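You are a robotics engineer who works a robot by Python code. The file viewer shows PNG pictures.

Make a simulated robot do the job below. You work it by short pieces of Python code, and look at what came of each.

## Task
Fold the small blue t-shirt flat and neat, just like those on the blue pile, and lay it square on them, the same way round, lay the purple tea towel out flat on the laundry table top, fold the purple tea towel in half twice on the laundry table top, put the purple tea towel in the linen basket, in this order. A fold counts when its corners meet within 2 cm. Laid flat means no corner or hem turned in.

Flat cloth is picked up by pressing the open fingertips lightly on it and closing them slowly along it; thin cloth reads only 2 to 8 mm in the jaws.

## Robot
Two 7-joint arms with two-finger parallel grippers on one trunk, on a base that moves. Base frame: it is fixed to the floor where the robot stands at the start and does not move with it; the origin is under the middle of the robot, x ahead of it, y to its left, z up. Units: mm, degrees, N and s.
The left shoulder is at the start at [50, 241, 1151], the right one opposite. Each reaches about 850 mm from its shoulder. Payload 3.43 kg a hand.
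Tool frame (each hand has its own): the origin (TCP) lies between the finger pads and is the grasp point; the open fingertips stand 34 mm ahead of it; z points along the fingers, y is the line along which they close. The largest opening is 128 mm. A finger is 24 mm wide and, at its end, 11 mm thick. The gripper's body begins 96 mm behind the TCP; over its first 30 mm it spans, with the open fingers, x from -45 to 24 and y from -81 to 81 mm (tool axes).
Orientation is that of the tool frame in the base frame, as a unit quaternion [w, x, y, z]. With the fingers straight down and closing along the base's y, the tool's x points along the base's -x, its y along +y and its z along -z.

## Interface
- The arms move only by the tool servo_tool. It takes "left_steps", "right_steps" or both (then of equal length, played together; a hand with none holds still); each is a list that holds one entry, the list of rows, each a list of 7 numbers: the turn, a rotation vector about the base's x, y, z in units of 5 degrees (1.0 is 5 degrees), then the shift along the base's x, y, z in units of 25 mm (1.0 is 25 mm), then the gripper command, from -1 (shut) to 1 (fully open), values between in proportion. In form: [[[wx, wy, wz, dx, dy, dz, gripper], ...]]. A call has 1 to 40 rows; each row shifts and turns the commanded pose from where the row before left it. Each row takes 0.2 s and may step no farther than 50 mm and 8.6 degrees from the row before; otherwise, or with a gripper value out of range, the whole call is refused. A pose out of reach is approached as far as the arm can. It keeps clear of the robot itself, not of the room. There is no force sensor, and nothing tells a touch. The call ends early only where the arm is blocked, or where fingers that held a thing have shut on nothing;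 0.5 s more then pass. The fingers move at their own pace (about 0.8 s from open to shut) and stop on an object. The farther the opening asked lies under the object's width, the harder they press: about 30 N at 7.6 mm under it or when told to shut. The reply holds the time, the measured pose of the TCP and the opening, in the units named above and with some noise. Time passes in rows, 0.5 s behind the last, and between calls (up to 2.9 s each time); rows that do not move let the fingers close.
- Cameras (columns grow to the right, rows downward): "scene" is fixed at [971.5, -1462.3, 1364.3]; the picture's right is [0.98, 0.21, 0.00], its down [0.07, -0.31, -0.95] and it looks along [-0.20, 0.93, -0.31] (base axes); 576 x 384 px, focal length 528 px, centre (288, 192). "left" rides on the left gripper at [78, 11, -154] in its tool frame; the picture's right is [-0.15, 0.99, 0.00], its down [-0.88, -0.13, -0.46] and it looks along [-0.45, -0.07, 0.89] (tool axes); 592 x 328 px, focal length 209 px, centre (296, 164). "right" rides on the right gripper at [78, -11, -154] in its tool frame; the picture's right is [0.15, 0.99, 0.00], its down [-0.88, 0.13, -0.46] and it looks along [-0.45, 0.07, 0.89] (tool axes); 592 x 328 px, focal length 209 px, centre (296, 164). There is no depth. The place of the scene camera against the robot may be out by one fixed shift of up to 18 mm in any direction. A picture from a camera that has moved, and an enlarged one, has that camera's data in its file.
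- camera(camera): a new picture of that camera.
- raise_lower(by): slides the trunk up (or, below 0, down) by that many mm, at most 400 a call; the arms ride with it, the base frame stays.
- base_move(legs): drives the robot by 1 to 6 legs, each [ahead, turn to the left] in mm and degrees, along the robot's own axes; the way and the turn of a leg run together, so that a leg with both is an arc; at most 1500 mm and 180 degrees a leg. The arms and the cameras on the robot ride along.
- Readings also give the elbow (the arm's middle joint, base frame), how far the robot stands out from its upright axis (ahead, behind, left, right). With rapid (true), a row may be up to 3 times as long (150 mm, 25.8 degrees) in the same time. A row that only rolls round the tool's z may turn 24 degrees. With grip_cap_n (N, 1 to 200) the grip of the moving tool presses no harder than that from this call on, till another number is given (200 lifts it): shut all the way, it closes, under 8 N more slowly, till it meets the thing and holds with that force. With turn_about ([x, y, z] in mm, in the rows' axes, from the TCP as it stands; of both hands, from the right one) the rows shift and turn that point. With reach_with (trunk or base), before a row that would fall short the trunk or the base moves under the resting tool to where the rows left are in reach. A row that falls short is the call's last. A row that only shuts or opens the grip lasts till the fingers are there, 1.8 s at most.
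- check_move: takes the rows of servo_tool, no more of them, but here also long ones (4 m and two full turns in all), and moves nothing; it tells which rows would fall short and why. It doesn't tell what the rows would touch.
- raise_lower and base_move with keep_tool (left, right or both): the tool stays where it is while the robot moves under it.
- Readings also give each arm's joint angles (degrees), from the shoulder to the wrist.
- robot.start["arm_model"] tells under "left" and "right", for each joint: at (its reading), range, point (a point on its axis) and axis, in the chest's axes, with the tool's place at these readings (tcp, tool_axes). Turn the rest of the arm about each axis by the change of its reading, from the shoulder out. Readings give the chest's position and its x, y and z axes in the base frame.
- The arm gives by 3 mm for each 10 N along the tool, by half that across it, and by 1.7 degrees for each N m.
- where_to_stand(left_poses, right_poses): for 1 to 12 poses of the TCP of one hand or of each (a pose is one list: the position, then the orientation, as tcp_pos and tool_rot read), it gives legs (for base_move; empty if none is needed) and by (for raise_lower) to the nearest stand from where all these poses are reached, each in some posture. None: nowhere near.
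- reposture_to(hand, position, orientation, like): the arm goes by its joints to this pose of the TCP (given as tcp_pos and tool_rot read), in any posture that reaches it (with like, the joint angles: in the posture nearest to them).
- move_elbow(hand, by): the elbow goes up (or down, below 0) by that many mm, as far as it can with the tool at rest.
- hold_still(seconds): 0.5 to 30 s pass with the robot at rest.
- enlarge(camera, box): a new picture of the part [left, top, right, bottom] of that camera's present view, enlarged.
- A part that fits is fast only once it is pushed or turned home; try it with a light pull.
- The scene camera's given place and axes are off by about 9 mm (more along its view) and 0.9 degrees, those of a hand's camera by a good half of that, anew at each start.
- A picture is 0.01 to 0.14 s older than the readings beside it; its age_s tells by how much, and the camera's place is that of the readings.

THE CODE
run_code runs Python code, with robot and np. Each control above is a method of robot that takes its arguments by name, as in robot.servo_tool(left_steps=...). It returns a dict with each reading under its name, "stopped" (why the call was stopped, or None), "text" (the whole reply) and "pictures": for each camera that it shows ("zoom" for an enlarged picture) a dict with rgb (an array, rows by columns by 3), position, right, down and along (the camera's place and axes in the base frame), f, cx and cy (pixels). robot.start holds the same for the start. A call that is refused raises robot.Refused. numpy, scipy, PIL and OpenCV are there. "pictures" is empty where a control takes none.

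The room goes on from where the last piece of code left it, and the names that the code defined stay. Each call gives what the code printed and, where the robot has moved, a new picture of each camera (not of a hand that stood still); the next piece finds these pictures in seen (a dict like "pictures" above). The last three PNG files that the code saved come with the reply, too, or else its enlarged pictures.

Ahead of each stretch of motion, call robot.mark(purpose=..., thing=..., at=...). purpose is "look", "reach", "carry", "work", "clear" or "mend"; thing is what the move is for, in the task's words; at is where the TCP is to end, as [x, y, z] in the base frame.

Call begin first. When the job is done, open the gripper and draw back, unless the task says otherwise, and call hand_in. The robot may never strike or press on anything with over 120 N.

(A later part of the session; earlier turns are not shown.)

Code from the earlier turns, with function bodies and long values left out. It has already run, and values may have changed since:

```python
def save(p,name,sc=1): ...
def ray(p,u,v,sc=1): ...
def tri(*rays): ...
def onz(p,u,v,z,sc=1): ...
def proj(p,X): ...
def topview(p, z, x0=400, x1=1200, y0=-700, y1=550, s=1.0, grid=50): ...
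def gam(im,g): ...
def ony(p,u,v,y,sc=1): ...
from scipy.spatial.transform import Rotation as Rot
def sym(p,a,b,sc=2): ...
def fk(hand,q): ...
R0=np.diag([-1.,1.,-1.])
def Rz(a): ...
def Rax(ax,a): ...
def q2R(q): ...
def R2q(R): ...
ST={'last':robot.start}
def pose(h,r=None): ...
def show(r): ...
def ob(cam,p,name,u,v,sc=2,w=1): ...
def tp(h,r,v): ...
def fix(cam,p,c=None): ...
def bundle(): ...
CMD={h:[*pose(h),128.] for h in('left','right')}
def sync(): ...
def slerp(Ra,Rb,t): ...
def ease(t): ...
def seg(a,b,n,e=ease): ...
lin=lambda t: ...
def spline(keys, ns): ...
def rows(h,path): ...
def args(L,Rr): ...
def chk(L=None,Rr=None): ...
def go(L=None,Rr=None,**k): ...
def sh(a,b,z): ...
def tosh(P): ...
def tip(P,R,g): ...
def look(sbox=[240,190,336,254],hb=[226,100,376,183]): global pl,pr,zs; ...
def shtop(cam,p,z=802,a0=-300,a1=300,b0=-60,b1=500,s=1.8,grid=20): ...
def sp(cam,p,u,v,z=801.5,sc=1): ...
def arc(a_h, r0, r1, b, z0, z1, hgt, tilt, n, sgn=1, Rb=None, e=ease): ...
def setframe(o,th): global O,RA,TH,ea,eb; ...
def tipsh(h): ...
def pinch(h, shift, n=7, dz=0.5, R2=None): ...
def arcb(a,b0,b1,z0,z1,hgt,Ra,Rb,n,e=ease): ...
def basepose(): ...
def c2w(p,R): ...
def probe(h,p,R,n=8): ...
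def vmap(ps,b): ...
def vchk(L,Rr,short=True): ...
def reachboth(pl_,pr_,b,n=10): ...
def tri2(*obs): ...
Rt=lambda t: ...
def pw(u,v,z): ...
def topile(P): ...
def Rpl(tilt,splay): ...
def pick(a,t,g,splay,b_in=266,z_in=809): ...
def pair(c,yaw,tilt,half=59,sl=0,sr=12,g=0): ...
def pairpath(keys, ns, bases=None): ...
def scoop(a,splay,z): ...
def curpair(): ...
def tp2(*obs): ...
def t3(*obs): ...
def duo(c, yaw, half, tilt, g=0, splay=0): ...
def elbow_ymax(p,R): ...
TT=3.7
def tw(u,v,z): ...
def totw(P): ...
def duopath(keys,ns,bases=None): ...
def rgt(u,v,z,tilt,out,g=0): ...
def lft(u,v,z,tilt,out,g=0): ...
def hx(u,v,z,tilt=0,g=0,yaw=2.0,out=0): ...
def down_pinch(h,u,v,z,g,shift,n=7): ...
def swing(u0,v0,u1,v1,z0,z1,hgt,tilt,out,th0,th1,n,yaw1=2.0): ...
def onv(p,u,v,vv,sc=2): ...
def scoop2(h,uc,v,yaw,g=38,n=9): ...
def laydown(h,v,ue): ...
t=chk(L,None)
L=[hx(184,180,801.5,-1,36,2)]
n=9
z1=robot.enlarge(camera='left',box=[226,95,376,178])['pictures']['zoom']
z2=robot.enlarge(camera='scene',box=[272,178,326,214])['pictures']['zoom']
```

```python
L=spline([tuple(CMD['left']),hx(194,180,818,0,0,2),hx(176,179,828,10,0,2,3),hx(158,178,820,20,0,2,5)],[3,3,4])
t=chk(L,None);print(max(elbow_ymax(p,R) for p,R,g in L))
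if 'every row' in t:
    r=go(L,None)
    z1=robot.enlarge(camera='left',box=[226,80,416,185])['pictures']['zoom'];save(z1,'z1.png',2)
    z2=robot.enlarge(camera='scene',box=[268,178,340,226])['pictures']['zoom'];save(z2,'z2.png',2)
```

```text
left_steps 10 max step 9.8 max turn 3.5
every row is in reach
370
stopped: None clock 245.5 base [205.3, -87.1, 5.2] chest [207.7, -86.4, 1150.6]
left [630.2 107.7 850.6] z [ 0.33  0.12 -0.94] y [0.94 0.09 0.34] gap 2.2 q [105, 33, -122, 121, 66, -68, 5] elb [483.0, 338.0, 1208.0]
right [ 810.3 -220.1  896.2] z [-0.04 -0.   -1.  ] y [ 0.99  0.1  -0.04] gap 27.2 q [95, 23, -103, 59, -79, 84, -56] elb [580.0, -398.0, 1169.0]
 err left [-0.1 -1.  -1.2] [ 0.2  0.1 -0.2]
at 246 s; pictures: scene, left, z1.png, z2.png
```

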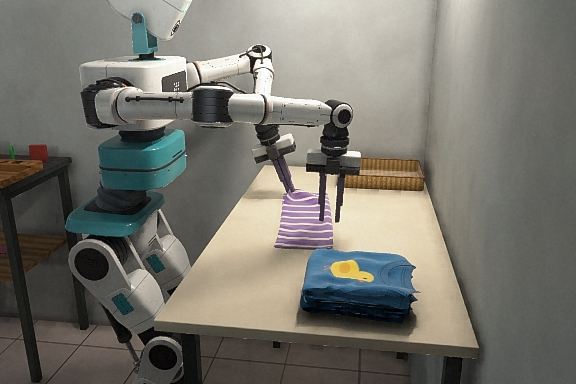

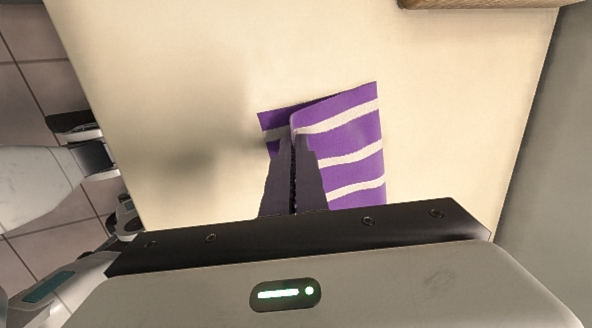

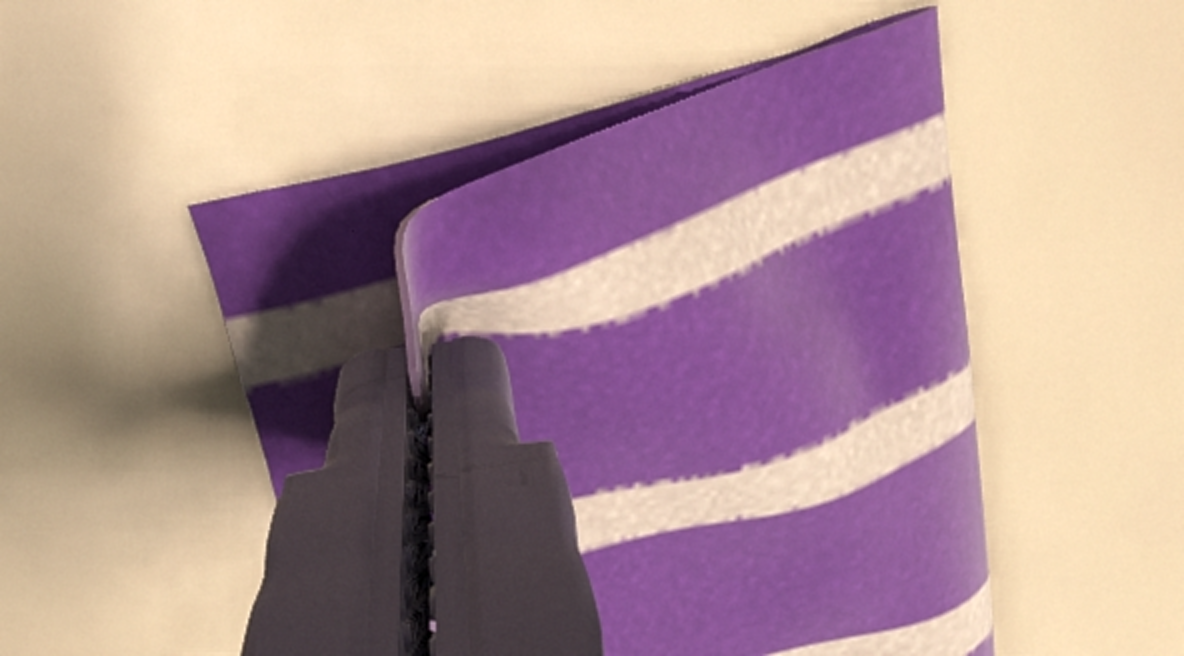

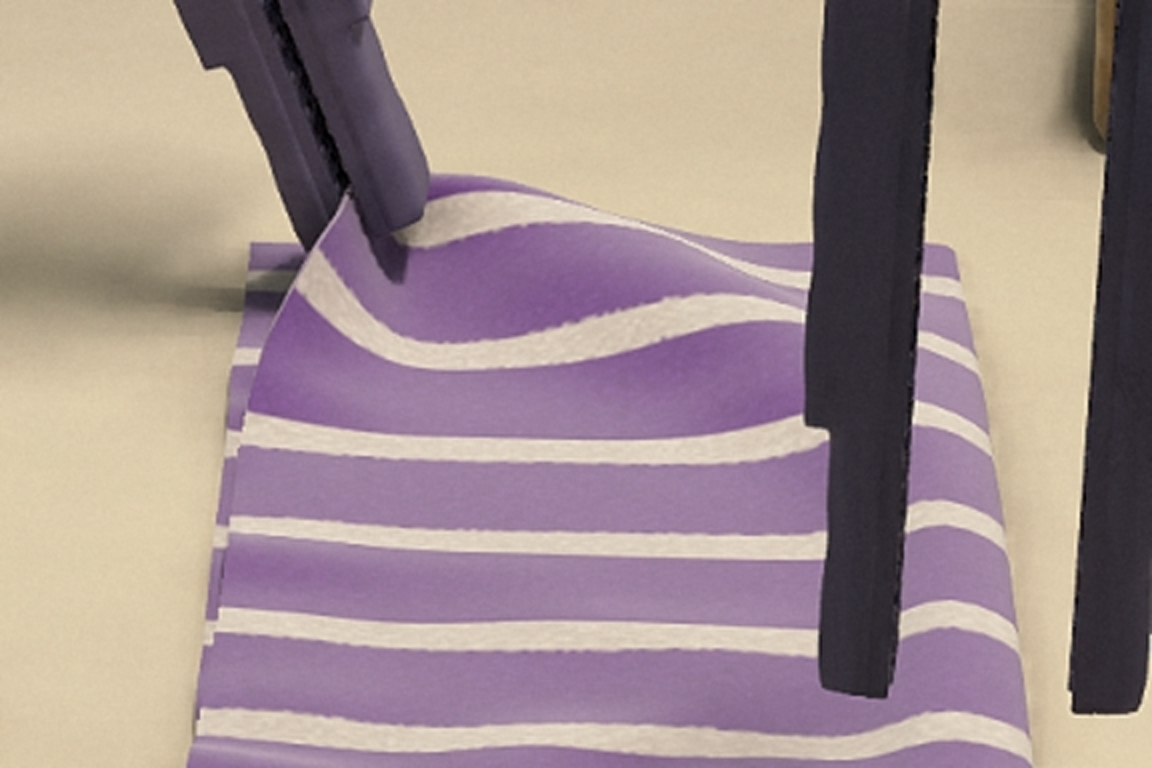

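```python
fl=fix('left',z1);fs=fix('scene',z2)
print('bot corner',totw(t3(('scene',z2,251,242),('left',z1,188,206))[0]),'apex',totw(t3(('scene',z2,950,244),('left',z1,936,7))[0]))
print('bot edge',[totw(onz(fs,*uv,800.3,2)) for uv in[(235,350),(226,432),(215,528),(206,622)]])
print('top edge',[totw(onz(fs,*uv,802.5,2)) for uv in[(246,415),(231,517),(219,607),(199,712)]])
print('top side edge',[totw(onz(fl,*uv,zz,2)) for uv,zz in[((420,207),822),((600,130),812),((780,60),803)]], 'bot side',[totw(onz(fl,*uv,800.3,2)) for uv in[(400,163),(600,100)]])
print(totw(pose('left')[0]+34*pose('left')[1][:,2]))
```

```text
bot corner [127.5 212.  799.9] apex [269.3 227.4 800.9]
bot edge [array([135.2, 144.7, 800.3]), array([140.9,  97.5, 800.3]), array([147. ,  45.4, 800.3]), array([153.1,  -2.6, 800.3])]
top edge [array([144.2, 101.5, 802.5]), array([150. ,  45.8, 802.5]), array([ 1.551e+02, -4.000e-01,  8.025e+02]), array([159.6, -51.3, 802.5])]
top side edge [array([158.3, 209.2, 822. ]), array([193.8, 215.4, 812. ]), array([233.8, 221.9, 803. ])] bot side [array([162.8, 213.7, 800.3]), array([199.9, 219.3, 800.3])]
[157.8 177.1 818.8]
at 246 s; pictures: none, as the robot has not moved
```

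```python
cur=np.array([(397,240),(402,222),(420,207),(500,172),(600,133),(700,94),(780,62),(860,33),(936,7)],float)
T=np.linspace(0,len(cur)-1,200);cu=np.stack([np.interp(T,range(len(cur)),cur[:,k]) for k in(0,1)],1)
for uv in[(435,174),(480,177),(530,188),(580,204),(640,222),(700,235),(760,241)]:
    best=[]
    for c in cu:
        P,e=t3(('scene',z2,*uv),('left',z1,*c));best.append((max(e),totw(P),c))
    best.sort(key=lambda x:x[0]);print(uv,best[0])
z3=robot.enlarge(camera='left',box=[266,100,341,141])['pictures']['zoom'];save(z3,'z1.png',2)
pr=robot.camera(camera='right')['pictures']['right']
print(proj(fix('right',pr),tw(150,200,815)))
```

```text
(435, 174) (0.0, array([166.1, 210. , 817.1]), array([456.18090452, 191.17085427]))
(480, 177) (0.0, array([175. , 212. , 816.2]), array([505.52763819, 169.84422111]))
(530, 188) (0.1, array([185.2, 213.6, 813.8]), array([557.78894472, 149.46231156]))
(580, 204) (0.2, array([195.1, 215. , 810.4]), array([602.01005025, 132.2160804 ]))
(640, 222) (0.1, array([207.4, 216.8, 806.6]), array([658.29145729, 110.26633166]))
(700, 235) (0.1, array([219.6, 218.7, 803.8]), array([711.65829146,  89.33668342]))
(760, 241) (0.0, array([231.5, 220.9, 802.3]), array([766.33165829,  67.46733668]))
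[   39.56797476 -1026.72513108]
at 246 s; pictures: z1.png
```

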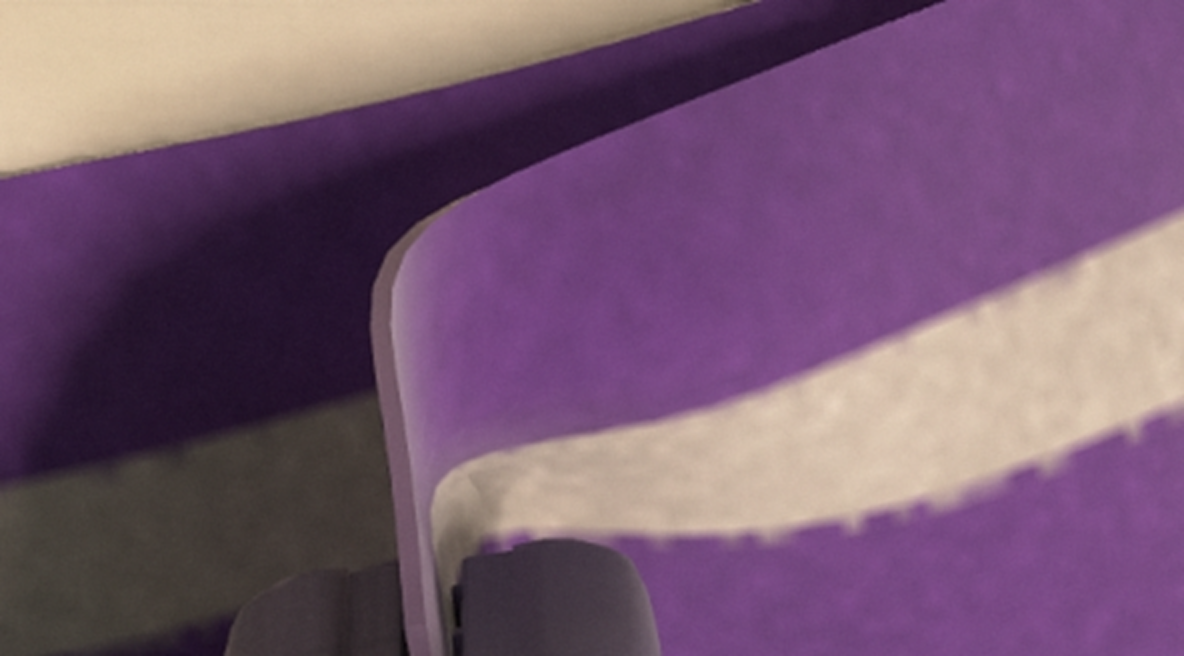

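```python
L=spline([tuple(CMD['left']),hx(152,179,820,26,0,2,5),hx(151,179,823,26,0,2,5),hx(141,179,832,26,38,2,5),hx(150,170,885,12,40,2,3)],[3,1,4,5])
t=chk(L,None);print(max(elbow_ymax(p,R) for p,R,g in L))
if 'every row' in t:
    r=go(L,None)
    zs=robot.enlarge(camera='scene',box=[240,178,360,258])['pictures']['zoom'];save(zs,'z3.png',2)
    pl=robot.camera(camera='left')['pictures']['left']; save(pl,'l0.png',2)
    pr=robot.camera(camera='right')['pictures']['right']; save(pr,'r0.png',2)
```

```text
left_steps 13 max step 16.8 max turn 2.8
every row is in reach
378
stopped: None clock 248.7 base [205.3, -87.1, 5.2] chest [207.7, -86.4, 1150.7]
left [627.1 100.1 916.7] z [ 0.2   0.07 -0.98] y [0.97 0.09 0.21] gap 40.7 q [112, 36, -116, 117, 88, -72, -9] elb [467.0, 346.0, 1240.0]
right [ 810.3 -220.2  896.2] z [-0.04 -0.   -1.  ] y [ 0.99  0.1  -0.04] gap 27.2 q [95, 23, -104, 59, -79, 84, -56] elb [580.0, -398.0, 1169.0]
 err left [-0.1 -1.8 -1.5] [ 0.1  0.1 -0.1]
at 249 s; pictures: scene, left, z3.png, l0.png, r0.png
```

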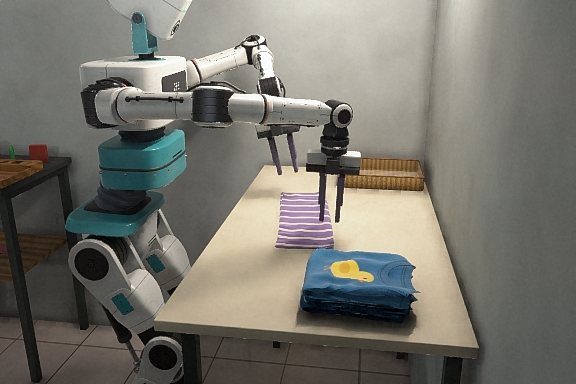

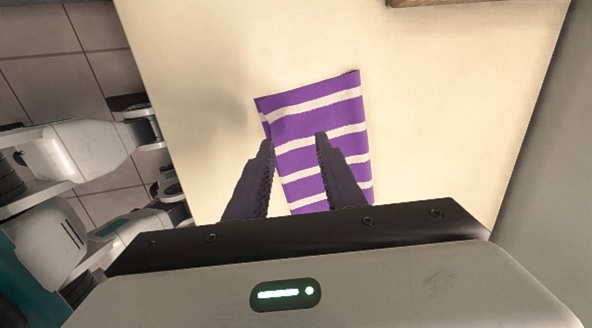

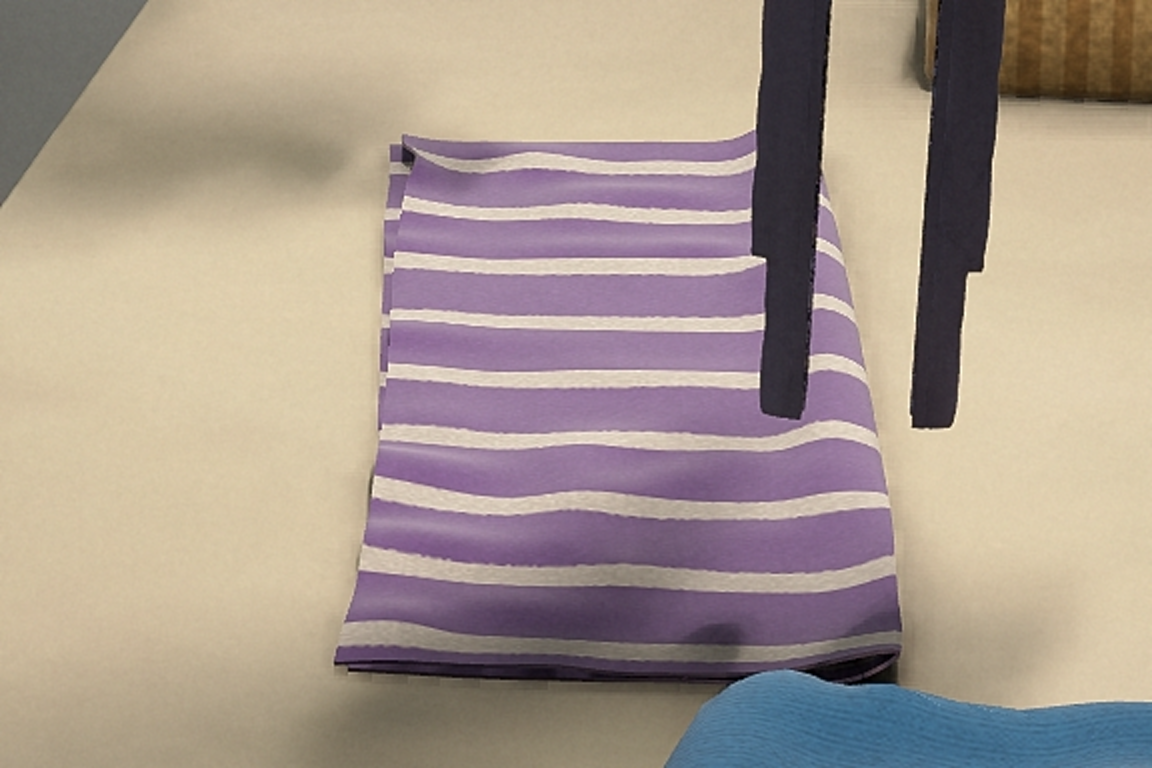

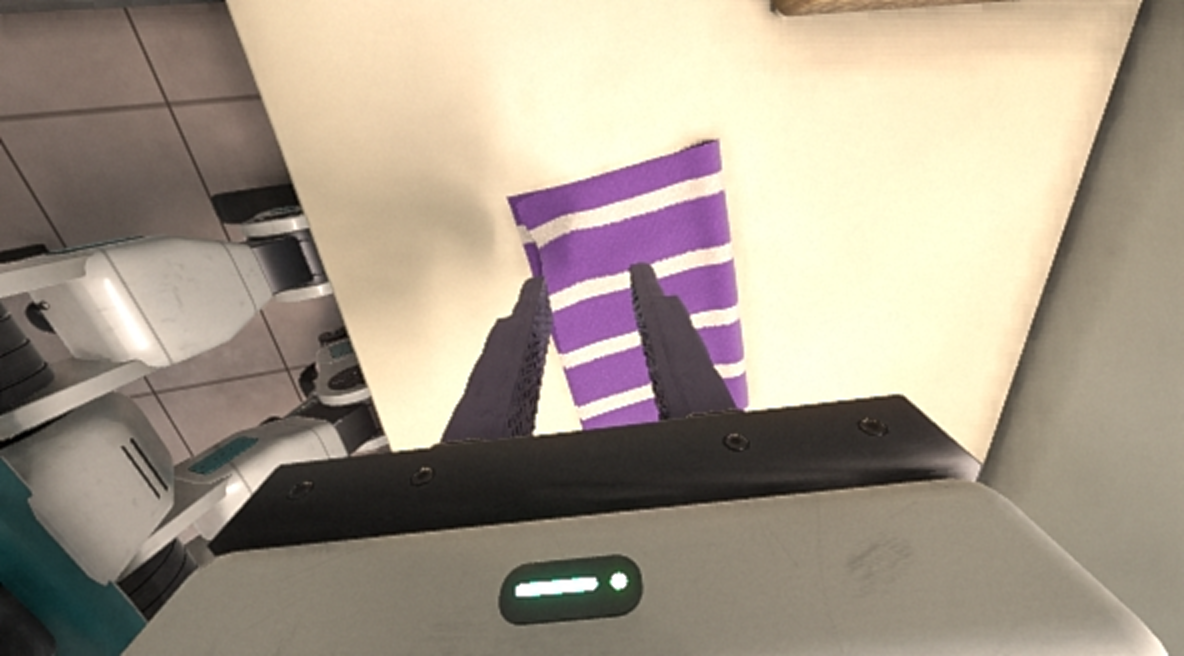

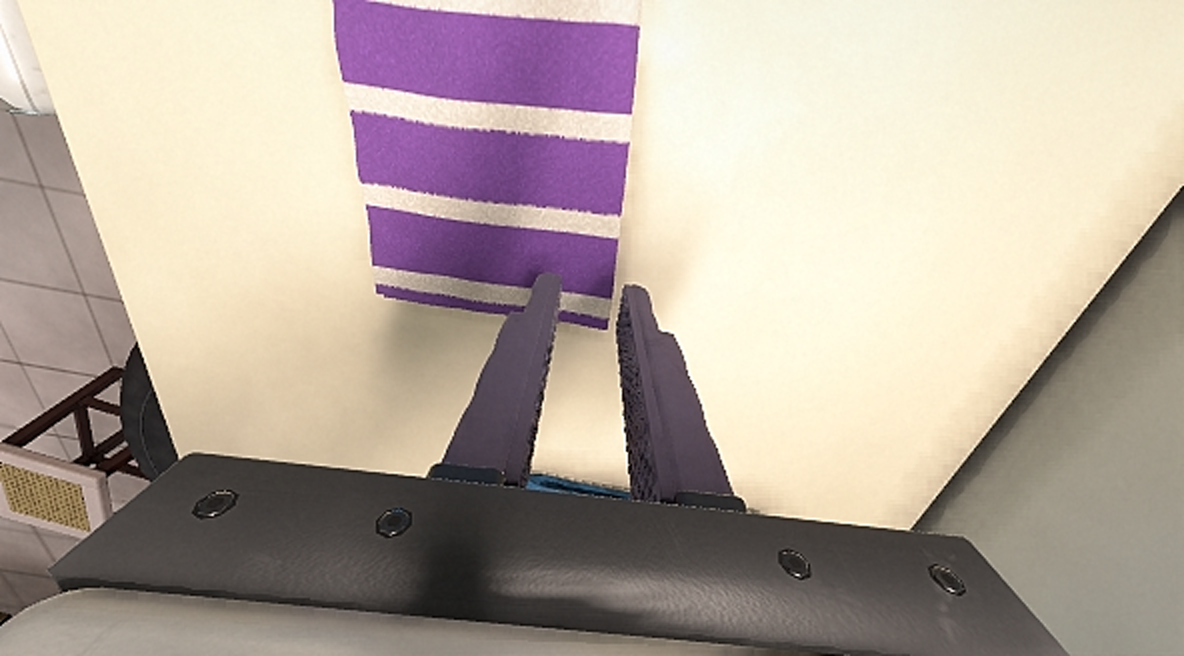

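```python
fs=fix('scene',zs);fl=fix('left',pl);fr=fix('right',pr)
print('NL bot',totw(t3(('scene',zs,390,145),('left',pl,507,197))[0]),'NL top',totw(t3(('scene',zs,402,135),('left',pl,513,205))[0]),'fold L',totw(onz(fl,718,139,807,2)))
print('NR top',totw(t3(('scene',zs,334,662),('right',pr,376,293))[0]),'fold R',totw(t3(('scene',zs,899,652),('right',pr,607,329))[0]),'R edge',totw(onz(fr,500,311,803,2)))
print('near edge',[totw(onz(fs,*uv,802,2)) for uv in[(362,555),(375,485),(381,430),(381,378),(384,320),(385,265),(386,213)]])
print('fold edge',[totw(onz(fs,*uv,807,2)) for uv in[(896,565),(889,505),(879,445),(868,380),(856,315),(843,255)]])
print(ST['last']['text'])
```

```text
NL bot [117.7 210.5 800.1] NL top [121.5 206.  805.3] fold L [257.1 230.1 807. ]
NR top [ 170.4 -213.2  801.9] fold R [ 317.5 -204.6  809.9] R edge [ 248.5 -209.4  803. ]
near edge [array([ 167.3, -144.1,  802. ]), array([162.8, -94.1, 802. ]), array([157.6, -52.5, 802. ]), array([151. , -11.3, 802. ]), array([144. ,  37.5, 802. ]), array([136.4,  86.6, 802. ]), array([128.7, 135.8, 802. ])]
fold edge [array([ 313.1, -141.4,  807. ]), array([308.4, -99.7, 807. ]), array([302.6, -55.5, 807. ]), array([295.9,  -4.7, 807. ]), array([288.4,  49.6, 807. ]), array([280.4, 103.1, 807. ])]
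clock: 248.7
left_tcp_pos: [627.1, 100.1, 916.7]
left_tool_rot: [0.05, 0.666, 0.738, 0.095]
left_finger_gap: 40.7
left_joint angles: [111.7, 35.8, -115.5, 117.2, 87.6, -72.0, -9.3]
left_elbow: [467.0, 346.0, 1240.0]
right_tcp_pos: [810.3, -220.2, 896.2]
right_tool_rot: [-0.014, 0.671, 0.741, -0.014]
right_finger_gap: 27.2
right_joint angles: [94.6, 22.7, -103.5, 59.2, -79.0, 83.9, -55.5]
right_elbow: [580.0, -398.0, 1169.0]
left joints allow a turn about the tool's z of: [160.0, -180.0]
trunk travel left (down, up): [-321.0, 80.0]
robot x, y, heading: [205.3, -87.1, 5.2]
stands out: [660.0, 280.0, 480.0, 410.0]
chest position: [207.7, -86.4, 1150.7]
chest axes: [[0.9961, 0.0885, -0.0001], [-0.0885, 0.9961, 0.0], [0.0001, 0.0, 1.0]]
at 249 s; pictures: none, as the robot has not moved
```

```python
def hy(u,v,z,tilt=0,g=0,yaw=4.0,lean=0):
    Y=Rz(TT+yaw);return tip(tw(u,v,z),Rax(Y[:,1],-lean)@Rax(Y[:,0],tilt)@Y@R0,g) if False else tip(tw(u,v,z),Rax(Y[:,1],-lean)@Rax(Y[:,0],-tilt)@Y@R0,g)
print(hy(0,0,0,30)[1][:,2])
def ymax_at(p,R,b):
    S=np.array([b[0],b[1],0])+Rz(b[2])@np.array([52,241,1151.+(b[3] if len(b)>3 else 0)]);W=p-236*R[:,2];d=np.linalg.norm(W-S);u=(W-S)/d
    return int(round((S[1]+W[1])/2+np.sqrt(max(0,308**2-d*d/4))*np.sqrt(1-u[1]**2))),int(d)
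def swing2(A,B,z0,z1,hgt,t0,t1,y0,y1,th0,th1,n,lean=0,e=ease):
    P=[];A=np.array(A,float);B=np.array(B,float)
    for i in range(1,n+1):
        th=np.radians(th0+(th1-th0)*e(i/n));t=th/np.pi;c=(A+B)/2+(A-B)/2*np.cos(th)
        P.append(hy(c[0],c[1],z0+(z1-z0)*t+hgt*np.sin(th),t0+(t1-t0)*t,0,y0+(y1-y0)*t,lean*t))
    return P
fold=[hy(232,-196,830,-5,36),hy(232,-196,801,-5,36),hy(231,-182,801,-10,0)]+swing2((231,-182),(185,186),802,815,160,-10,40,4,8,0,180,12)+[hy(184,196,835,40,40,8),hy(184,190,890,20,40,8)]
pk=[hy(212,10,850,-4,40,7),hy(212,10,802,-10,0,7),hy(205,60,1020,0,0,7)]
bk=[hx(*totw([850,250,1080]),10,0,-40),hx(*totw([1000,360,1040]),35,0,0),hx(*totw([900,360,900]),25,0,0),hx(*totw([800,358,820]),10,0,0)]
bk[0]=hx(*totw([850,250,1080]),10,0,45)
allp=[];prev=None
for q in fold+pk+bk:
    if prev is None: allp.append(q)
    else: allp+=seg(prev,q,2,lambda t:t) if np.linalg.norm(q[0]-prev[0])>120 else [q]
    prev=q
for b in[(250,-98,-22),(270,-100,-18),(290,-105,-18),(280,-110,-26)]:
    print(b,[ymax_at(p,R,b) for p,R,g in (allp[0],allp[12],allp[14],allp[15],allp[16],bk[1],bk[2],bk[3])])
    V=vmap(allp,b)
    print(len(V),vchk(V,None))
```

```text
[ 0.06699309 -0.4954916  -0.8660254 ]
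(250, -98, -22) [(23, 525), (414, 299), (414, 333), (413, 330), (413, 282), (368, 529), (400, 467), (407, 446)]
29 every row is in reach
(270, -100, -18) [(24, 527), (421, 291), (421, 325), (420, 322), (420, 274), (378, 521), (408, 459), (415, 437)]
29 every row is in reach
(290, -105, -18) [(27, 510), (415, 277), (415, 313), (413, 311), (416, 258), (383, 506), (408, 445), (413, 424)]
29 every row is in reach
(280, -110, -26) [(29, 480), (385, 277), (387, 316), (384, 314), (389, 253), (367, 503), (388, 444), (391, 425)]
29 every row is in reach
at 249 s; pictures: scene
```

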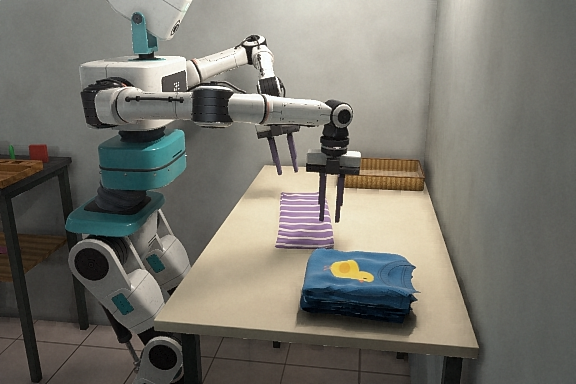

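```python
B2=(279.5,-114,-25.8)
hov=hy(232,-196,872,-5,36)
Lk=vmap([hov],B2)[0]
o,h=basepose()
Rk=(o+Rz(h)@np.array([370,-300,1000.]),CMD['right'][1],27)
L=seg(tuple(CMD['left']),Lk,20)
Rr=spline([tuple(CMD['right']),((CMD['right'][0]*0.6+Rk[0]*0.4)*[1,1,0]+[0,0,975],Rk[1],27),Rk],[7,8]);Rr+=[Rr[-1]]*5
print(Lk[0],np.degrees(Rot.from_matrix(Lk[1]@CMD['left'][1].T).as_rotvec()))
t=chk(L,Rr);print([elbow_ymax(p,R) for p,R,g in L[::3]])
```

```text
[676.75920128  26.79471297 905.87061974] [-9.26861930e+00 -3.03883698e-02  1.22343137e+02]
left_steps 20 max step 5.7 max turn 7.7
right_steps 20 max step 20.4 max turn 0.0
every row is in reach
[365, 349, 329, 309, 291, 279, 271]
at 249 s; pictures: scene
```

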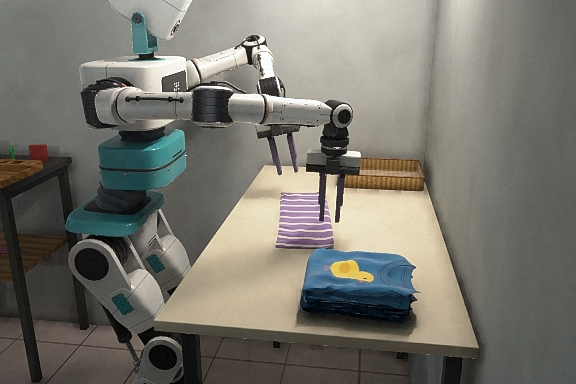

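```python
robot.mark(purpose='reach',thing='purple tea towel',at=[float(v) for v in hy(232,-196,801,-5,36)[0].round()])
r=go(L,Rr)
if not r['stopped']:
    r=robot.base_move(legs=[[30,-31],[50,0]]);show(r);sync()
    print(totw(pose('left')[0]+34*pose('left')[1][:,2]))
    zs=robot.enlarge(camera='scene',box=[240,178,360,258])['pictures']['zoom'];save(zs,'z3.png',2)
    pl=robot.camera(camera='left')['pictures']['left']; save(pl,'l0.png',2)
```

```text
stopped: None clock 252.9 base [205.3, -87.1, 5.2] chest [207.7, -86.4, 1150.2]
left [676.5  25.8 904.3] z [-0.06  0.07 -1.  ] y [-0.62  0.78  0.09] gap 37.6 q [106, 15, -115, 85, 109, -77, 97] elb [524.0, 246.0, 1227.0]
right [ 604.5 -351.6 1000.1] z [-0.04 -0.   -1.  ] y [ 0.99  0.1  -0.04] gap 27.2 q [114, 67, -101, 118, -75, 97, -39] elb [431.0, -588.0, 1203.0]
 err left [-0.3 -1.  -1.6] [-0.   0.1 -0.1]
 err right [1.1 0.  0.1] [ 0.1  0.3 -0. ]
stopped: None clock 255.5 base [282.8, -113.7, -25.7] chest [283.2, -113.6, 1150.2]
left [ 744.2 -256.2  903.9] z [-0.01  0.09 -1.  ] y [-0.14  0.99  0.09] gap 37.6 q [106, 15, -114, 85, 109, -77, 97] elb [724.0, 11.0, 1226.0]
right [ 489.7 -544.   999.8] z [-0.04  0.02 -1.  ] y [ 0.91 -0.42 -0.04] gap 27.2 q [114, 67, -101, 118, -75, 97, -40] elb [220.0, -659.0, 1203.0]
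[ 236.4 -194.   870. ]
at 256 s; pictures: scene, right, left, z3.png, l0.png
```

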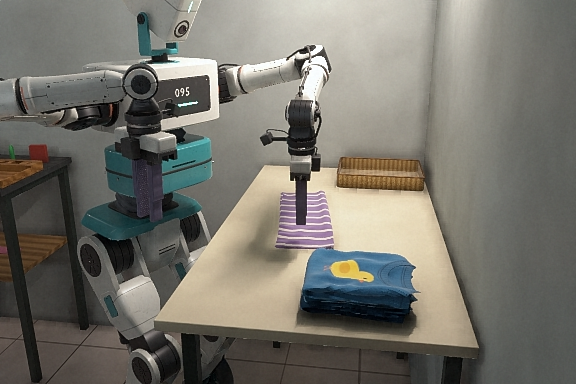

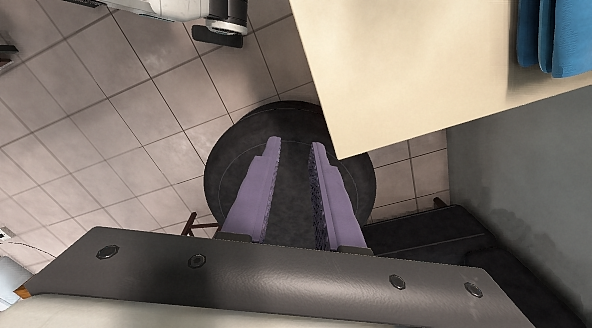

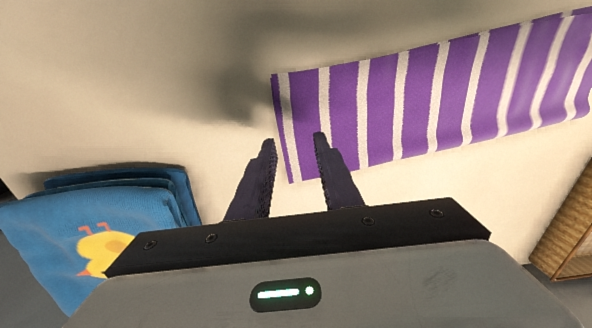

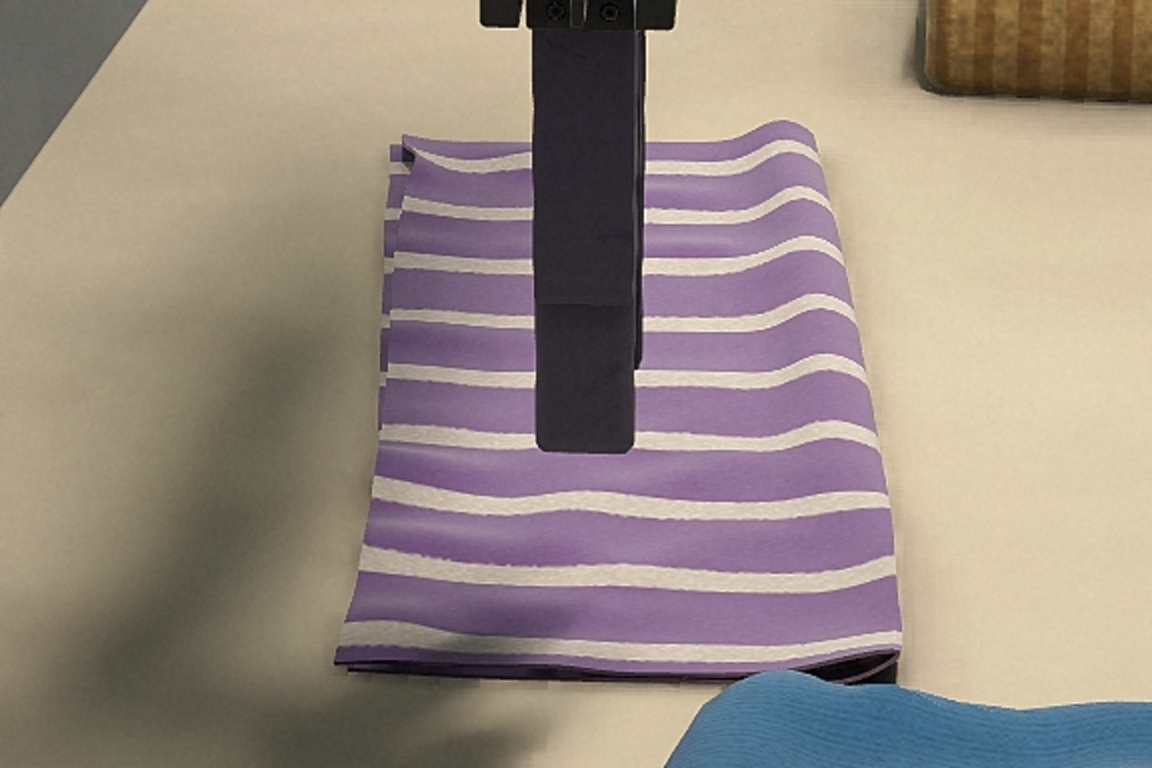

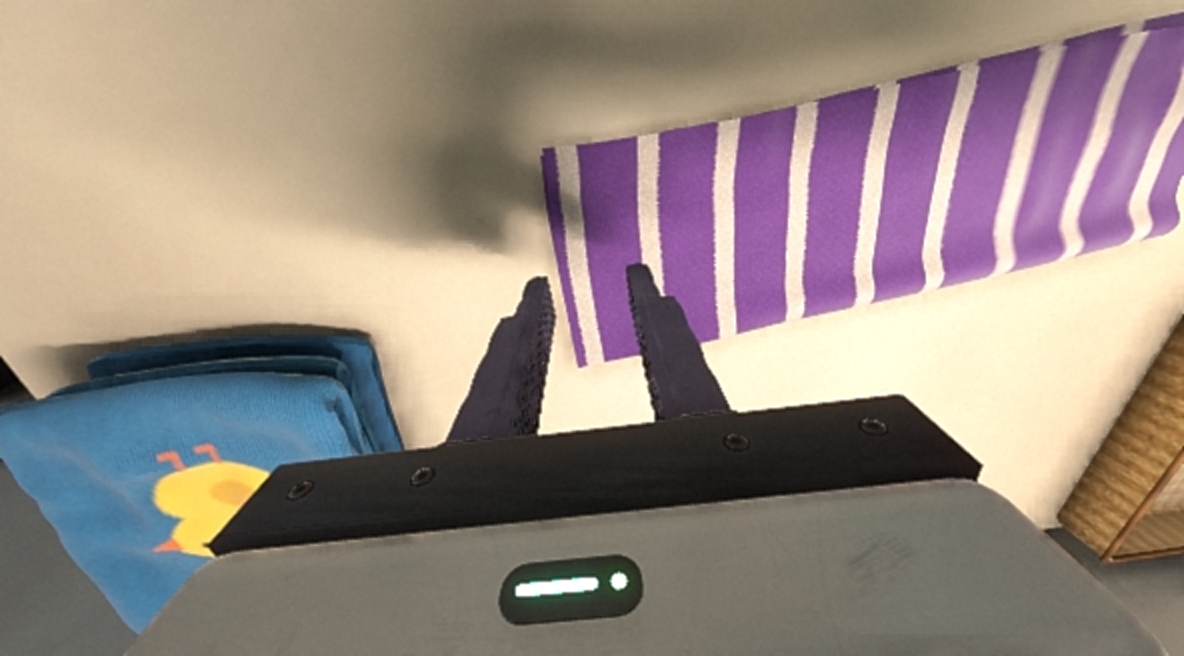

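```python
fl=fix('left',pl)
print([totw(onz(fl,*uv,zz,2)) for uv,zz in[((542,149),802),((546,200),802),((553,245),802),((566,305),803),((579,366),810)]])
z1=robot.enlarge(camera='left',box=[216,60,356,138])['pictures']['zoom'];save(z1,'z1.png',2)
z2=robot.enlarge(camera='scene',box=[270,222,339,268])['pictures']['zoom'];save(z2,'z2.png',2)
```

```text
[array([ 171.2, -211.6,  802. ]), array([ 199.8, -212.5,  802. ]), array([ 227.8, -211.1,  802. ]), array([ 269.6, -206.7,  803. ]), array([ 314.6, -201.7,  810. ])]
at 256 s; pictures: z1.png, z2.png
```

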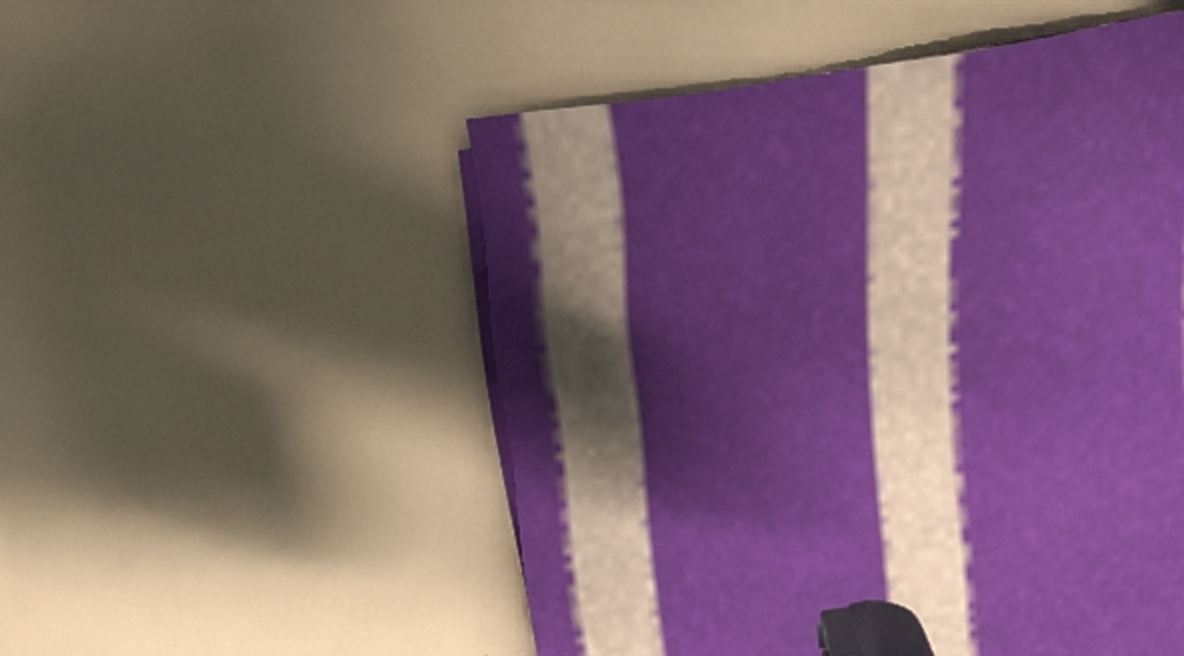

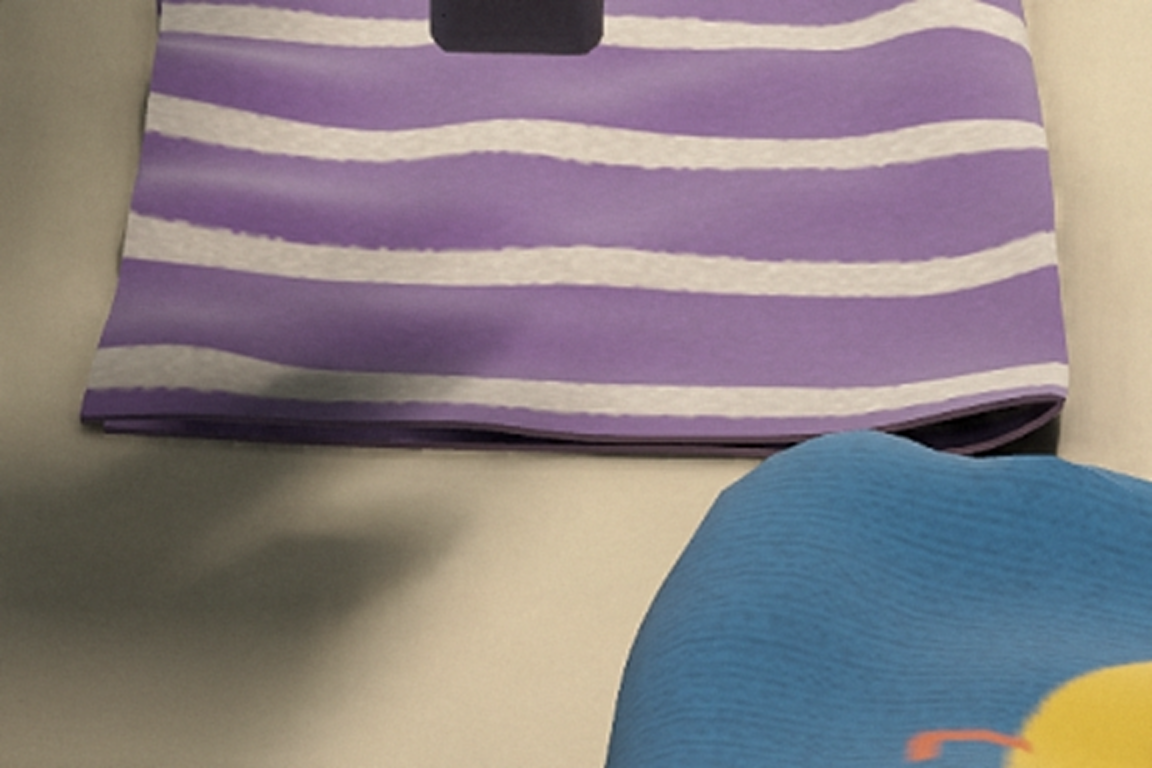

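```python
yw=5.0;nv=np.array([-np.sin(np.radians(yw)),np.cos(np.radians(yw))])
Ee=np.array([233,-210.7]);g0=37
c0=Ee+nv*(32-g0/2)
L=spline([tuple(CMD['left']),hy(*c0,815,-3.5,g0,yw),hy(*c0,797.8,-3.5,g0,yw)],[4,4]);L.append(L[-1])
n=9
for i in range(1,n+2):
    s=np.clip((i-0.7)/n,0,1);g=g0*(1-s);tau=min(8,np.degrees(np.arcsin(2.75/(g+8))))
    L.append(hy(*(c0+nv*(g0-4)/2*s),797.8+1.6*s,-tau,g0*max(0,1-i/n),yw))
t=chk(L,None)
if 'every row' in t:
    r=go(L,None)
    z1=robot.enlarge(camera='left',box=[216,80,376,169])['pictures']['zoom'];save(z1,'z1.png',2)
    z2=robot.enlarge(camera='scene',box=[270,215,339,261])['pictures']['zoom'];save(z2,'z2.png',2)
```

```text
left_steps 19 max step 17.8 max turn 1.2
every row is in reach
stopped: None clock 259.6 base [283.1, -113.8, -25.7] chest [282.8, -113.7, 1149.4]
left [ 738.  -247.4  835.1] z [-0.02  0.12 -0.99] y [-0.15  0.98  0.13] gap 6.1 q [100, 13, -118, 84, 105, -72, 99] elb [728.0, -2.0, 1190.0]
right [ 489.4 -544.2 1000.1] z [-0.04  0.02 -1.  ] y [ 0.91 -0.42 -0.04] gap 27.2 q [114, 67, -101, 118, -75, 97, -40] elb [220.0, -659.0, 1202.0]
 err left [ 0.4 -2.2  2. ] [-0.7 -0.1  0. ]
at 260 s; pictures: scene, left, z1.png, z2.png
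```

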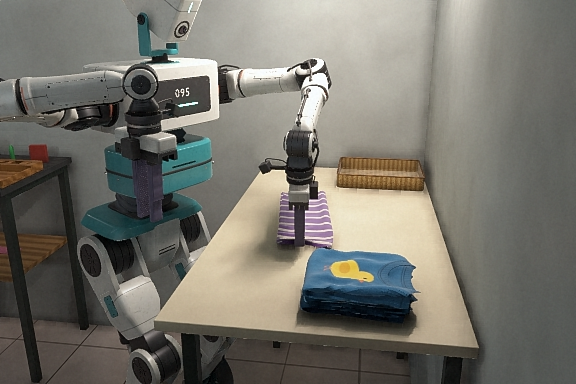

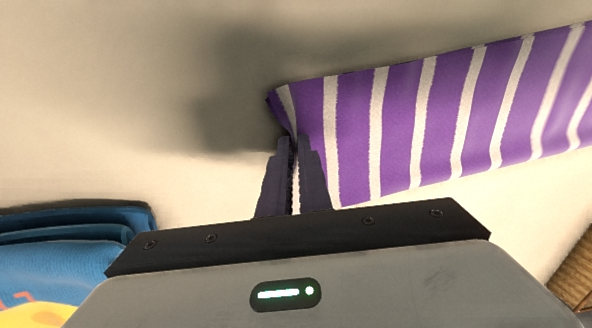

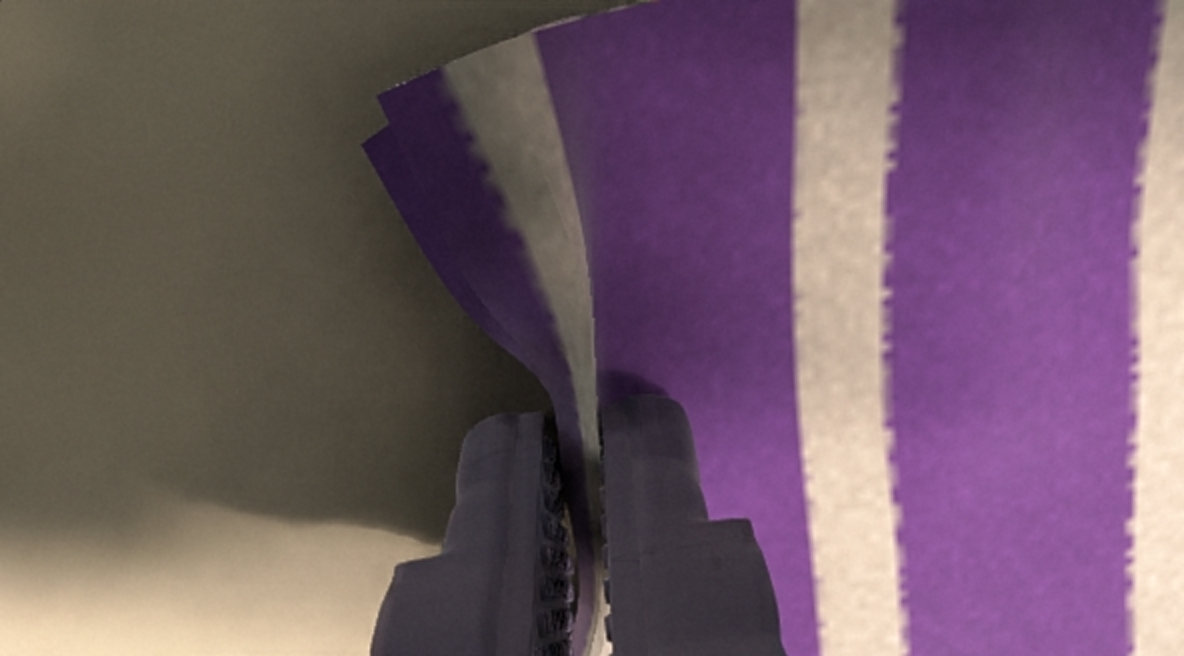

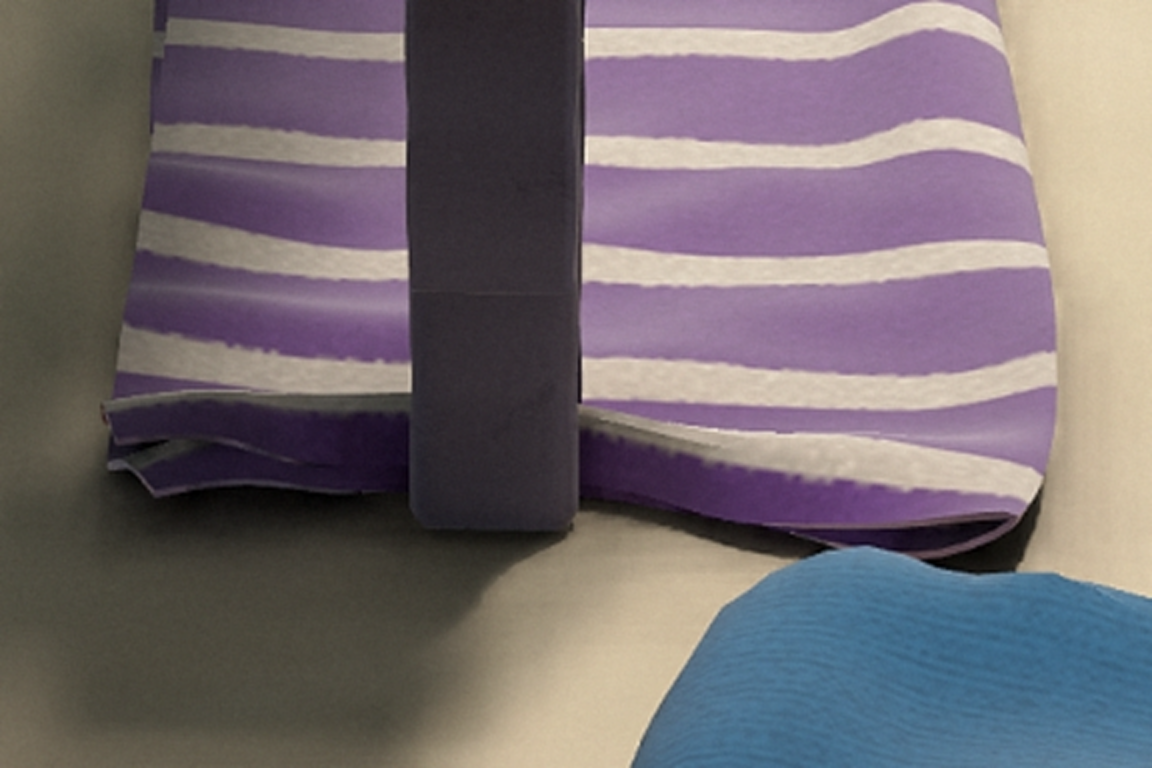

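```python
A2=(230.3,-180.5);Bt=(184.7,185.3)
L=swing2(A2,Bt,801,812,165,-8,40,5,8,0,160,24)
t=chk(L,None);print([elbow_ymax(p,R) for p,R,g in L[::3]],elbow_ymax(*L[-1][:2]))
if 'every row' in t:
    robot.mark(purpose='work',thing='purple tea towel',at=[float(v) for v in hy(*Bt,812,40,0,8)[0].round()])
    r=go(L,None)
    zs=robot.enlarge(camera='scene',box=[255,160,355,227])['pictures']['zoom'];save(zs,'z3.png',2)
    pl=robot.camera(camera='left')['pictures']['left']; save(pl,'l0.png',2)
```

```text
left_steps 24 max step 28.0 max turn 2.2
every row is in reach
[35, 65, 122, 209, 308, 376, 389, 384] 382
stopped: None clock 264.7 base [283.0, -113.8, -25.7] chest [283.0, -113.5, 1150.2]
left [665.6 130.3 895.2] z [ 0.11 -0.56 -0.82] y [-0.16  0.81 -0.57] gap 4.9 q [122, 138, -116, 133, 99, -83, 36] elb [362.0, 359.0, 1028.0]
right [ 489.5 -544.  1000. ] z [-0.04  0.02 -1.  ] y [ 0.91 -0.42 -0.04] gap 27.2 q [114, 67, -101, 118, -75, 97, -40] elb [220.0, -659.0, 1203.0]
 err left [-0.3  0.4  0. ] [ 0.   0.2 -0.1]
at 265 s; pictures: scene, left, z3.png, l0.png
```

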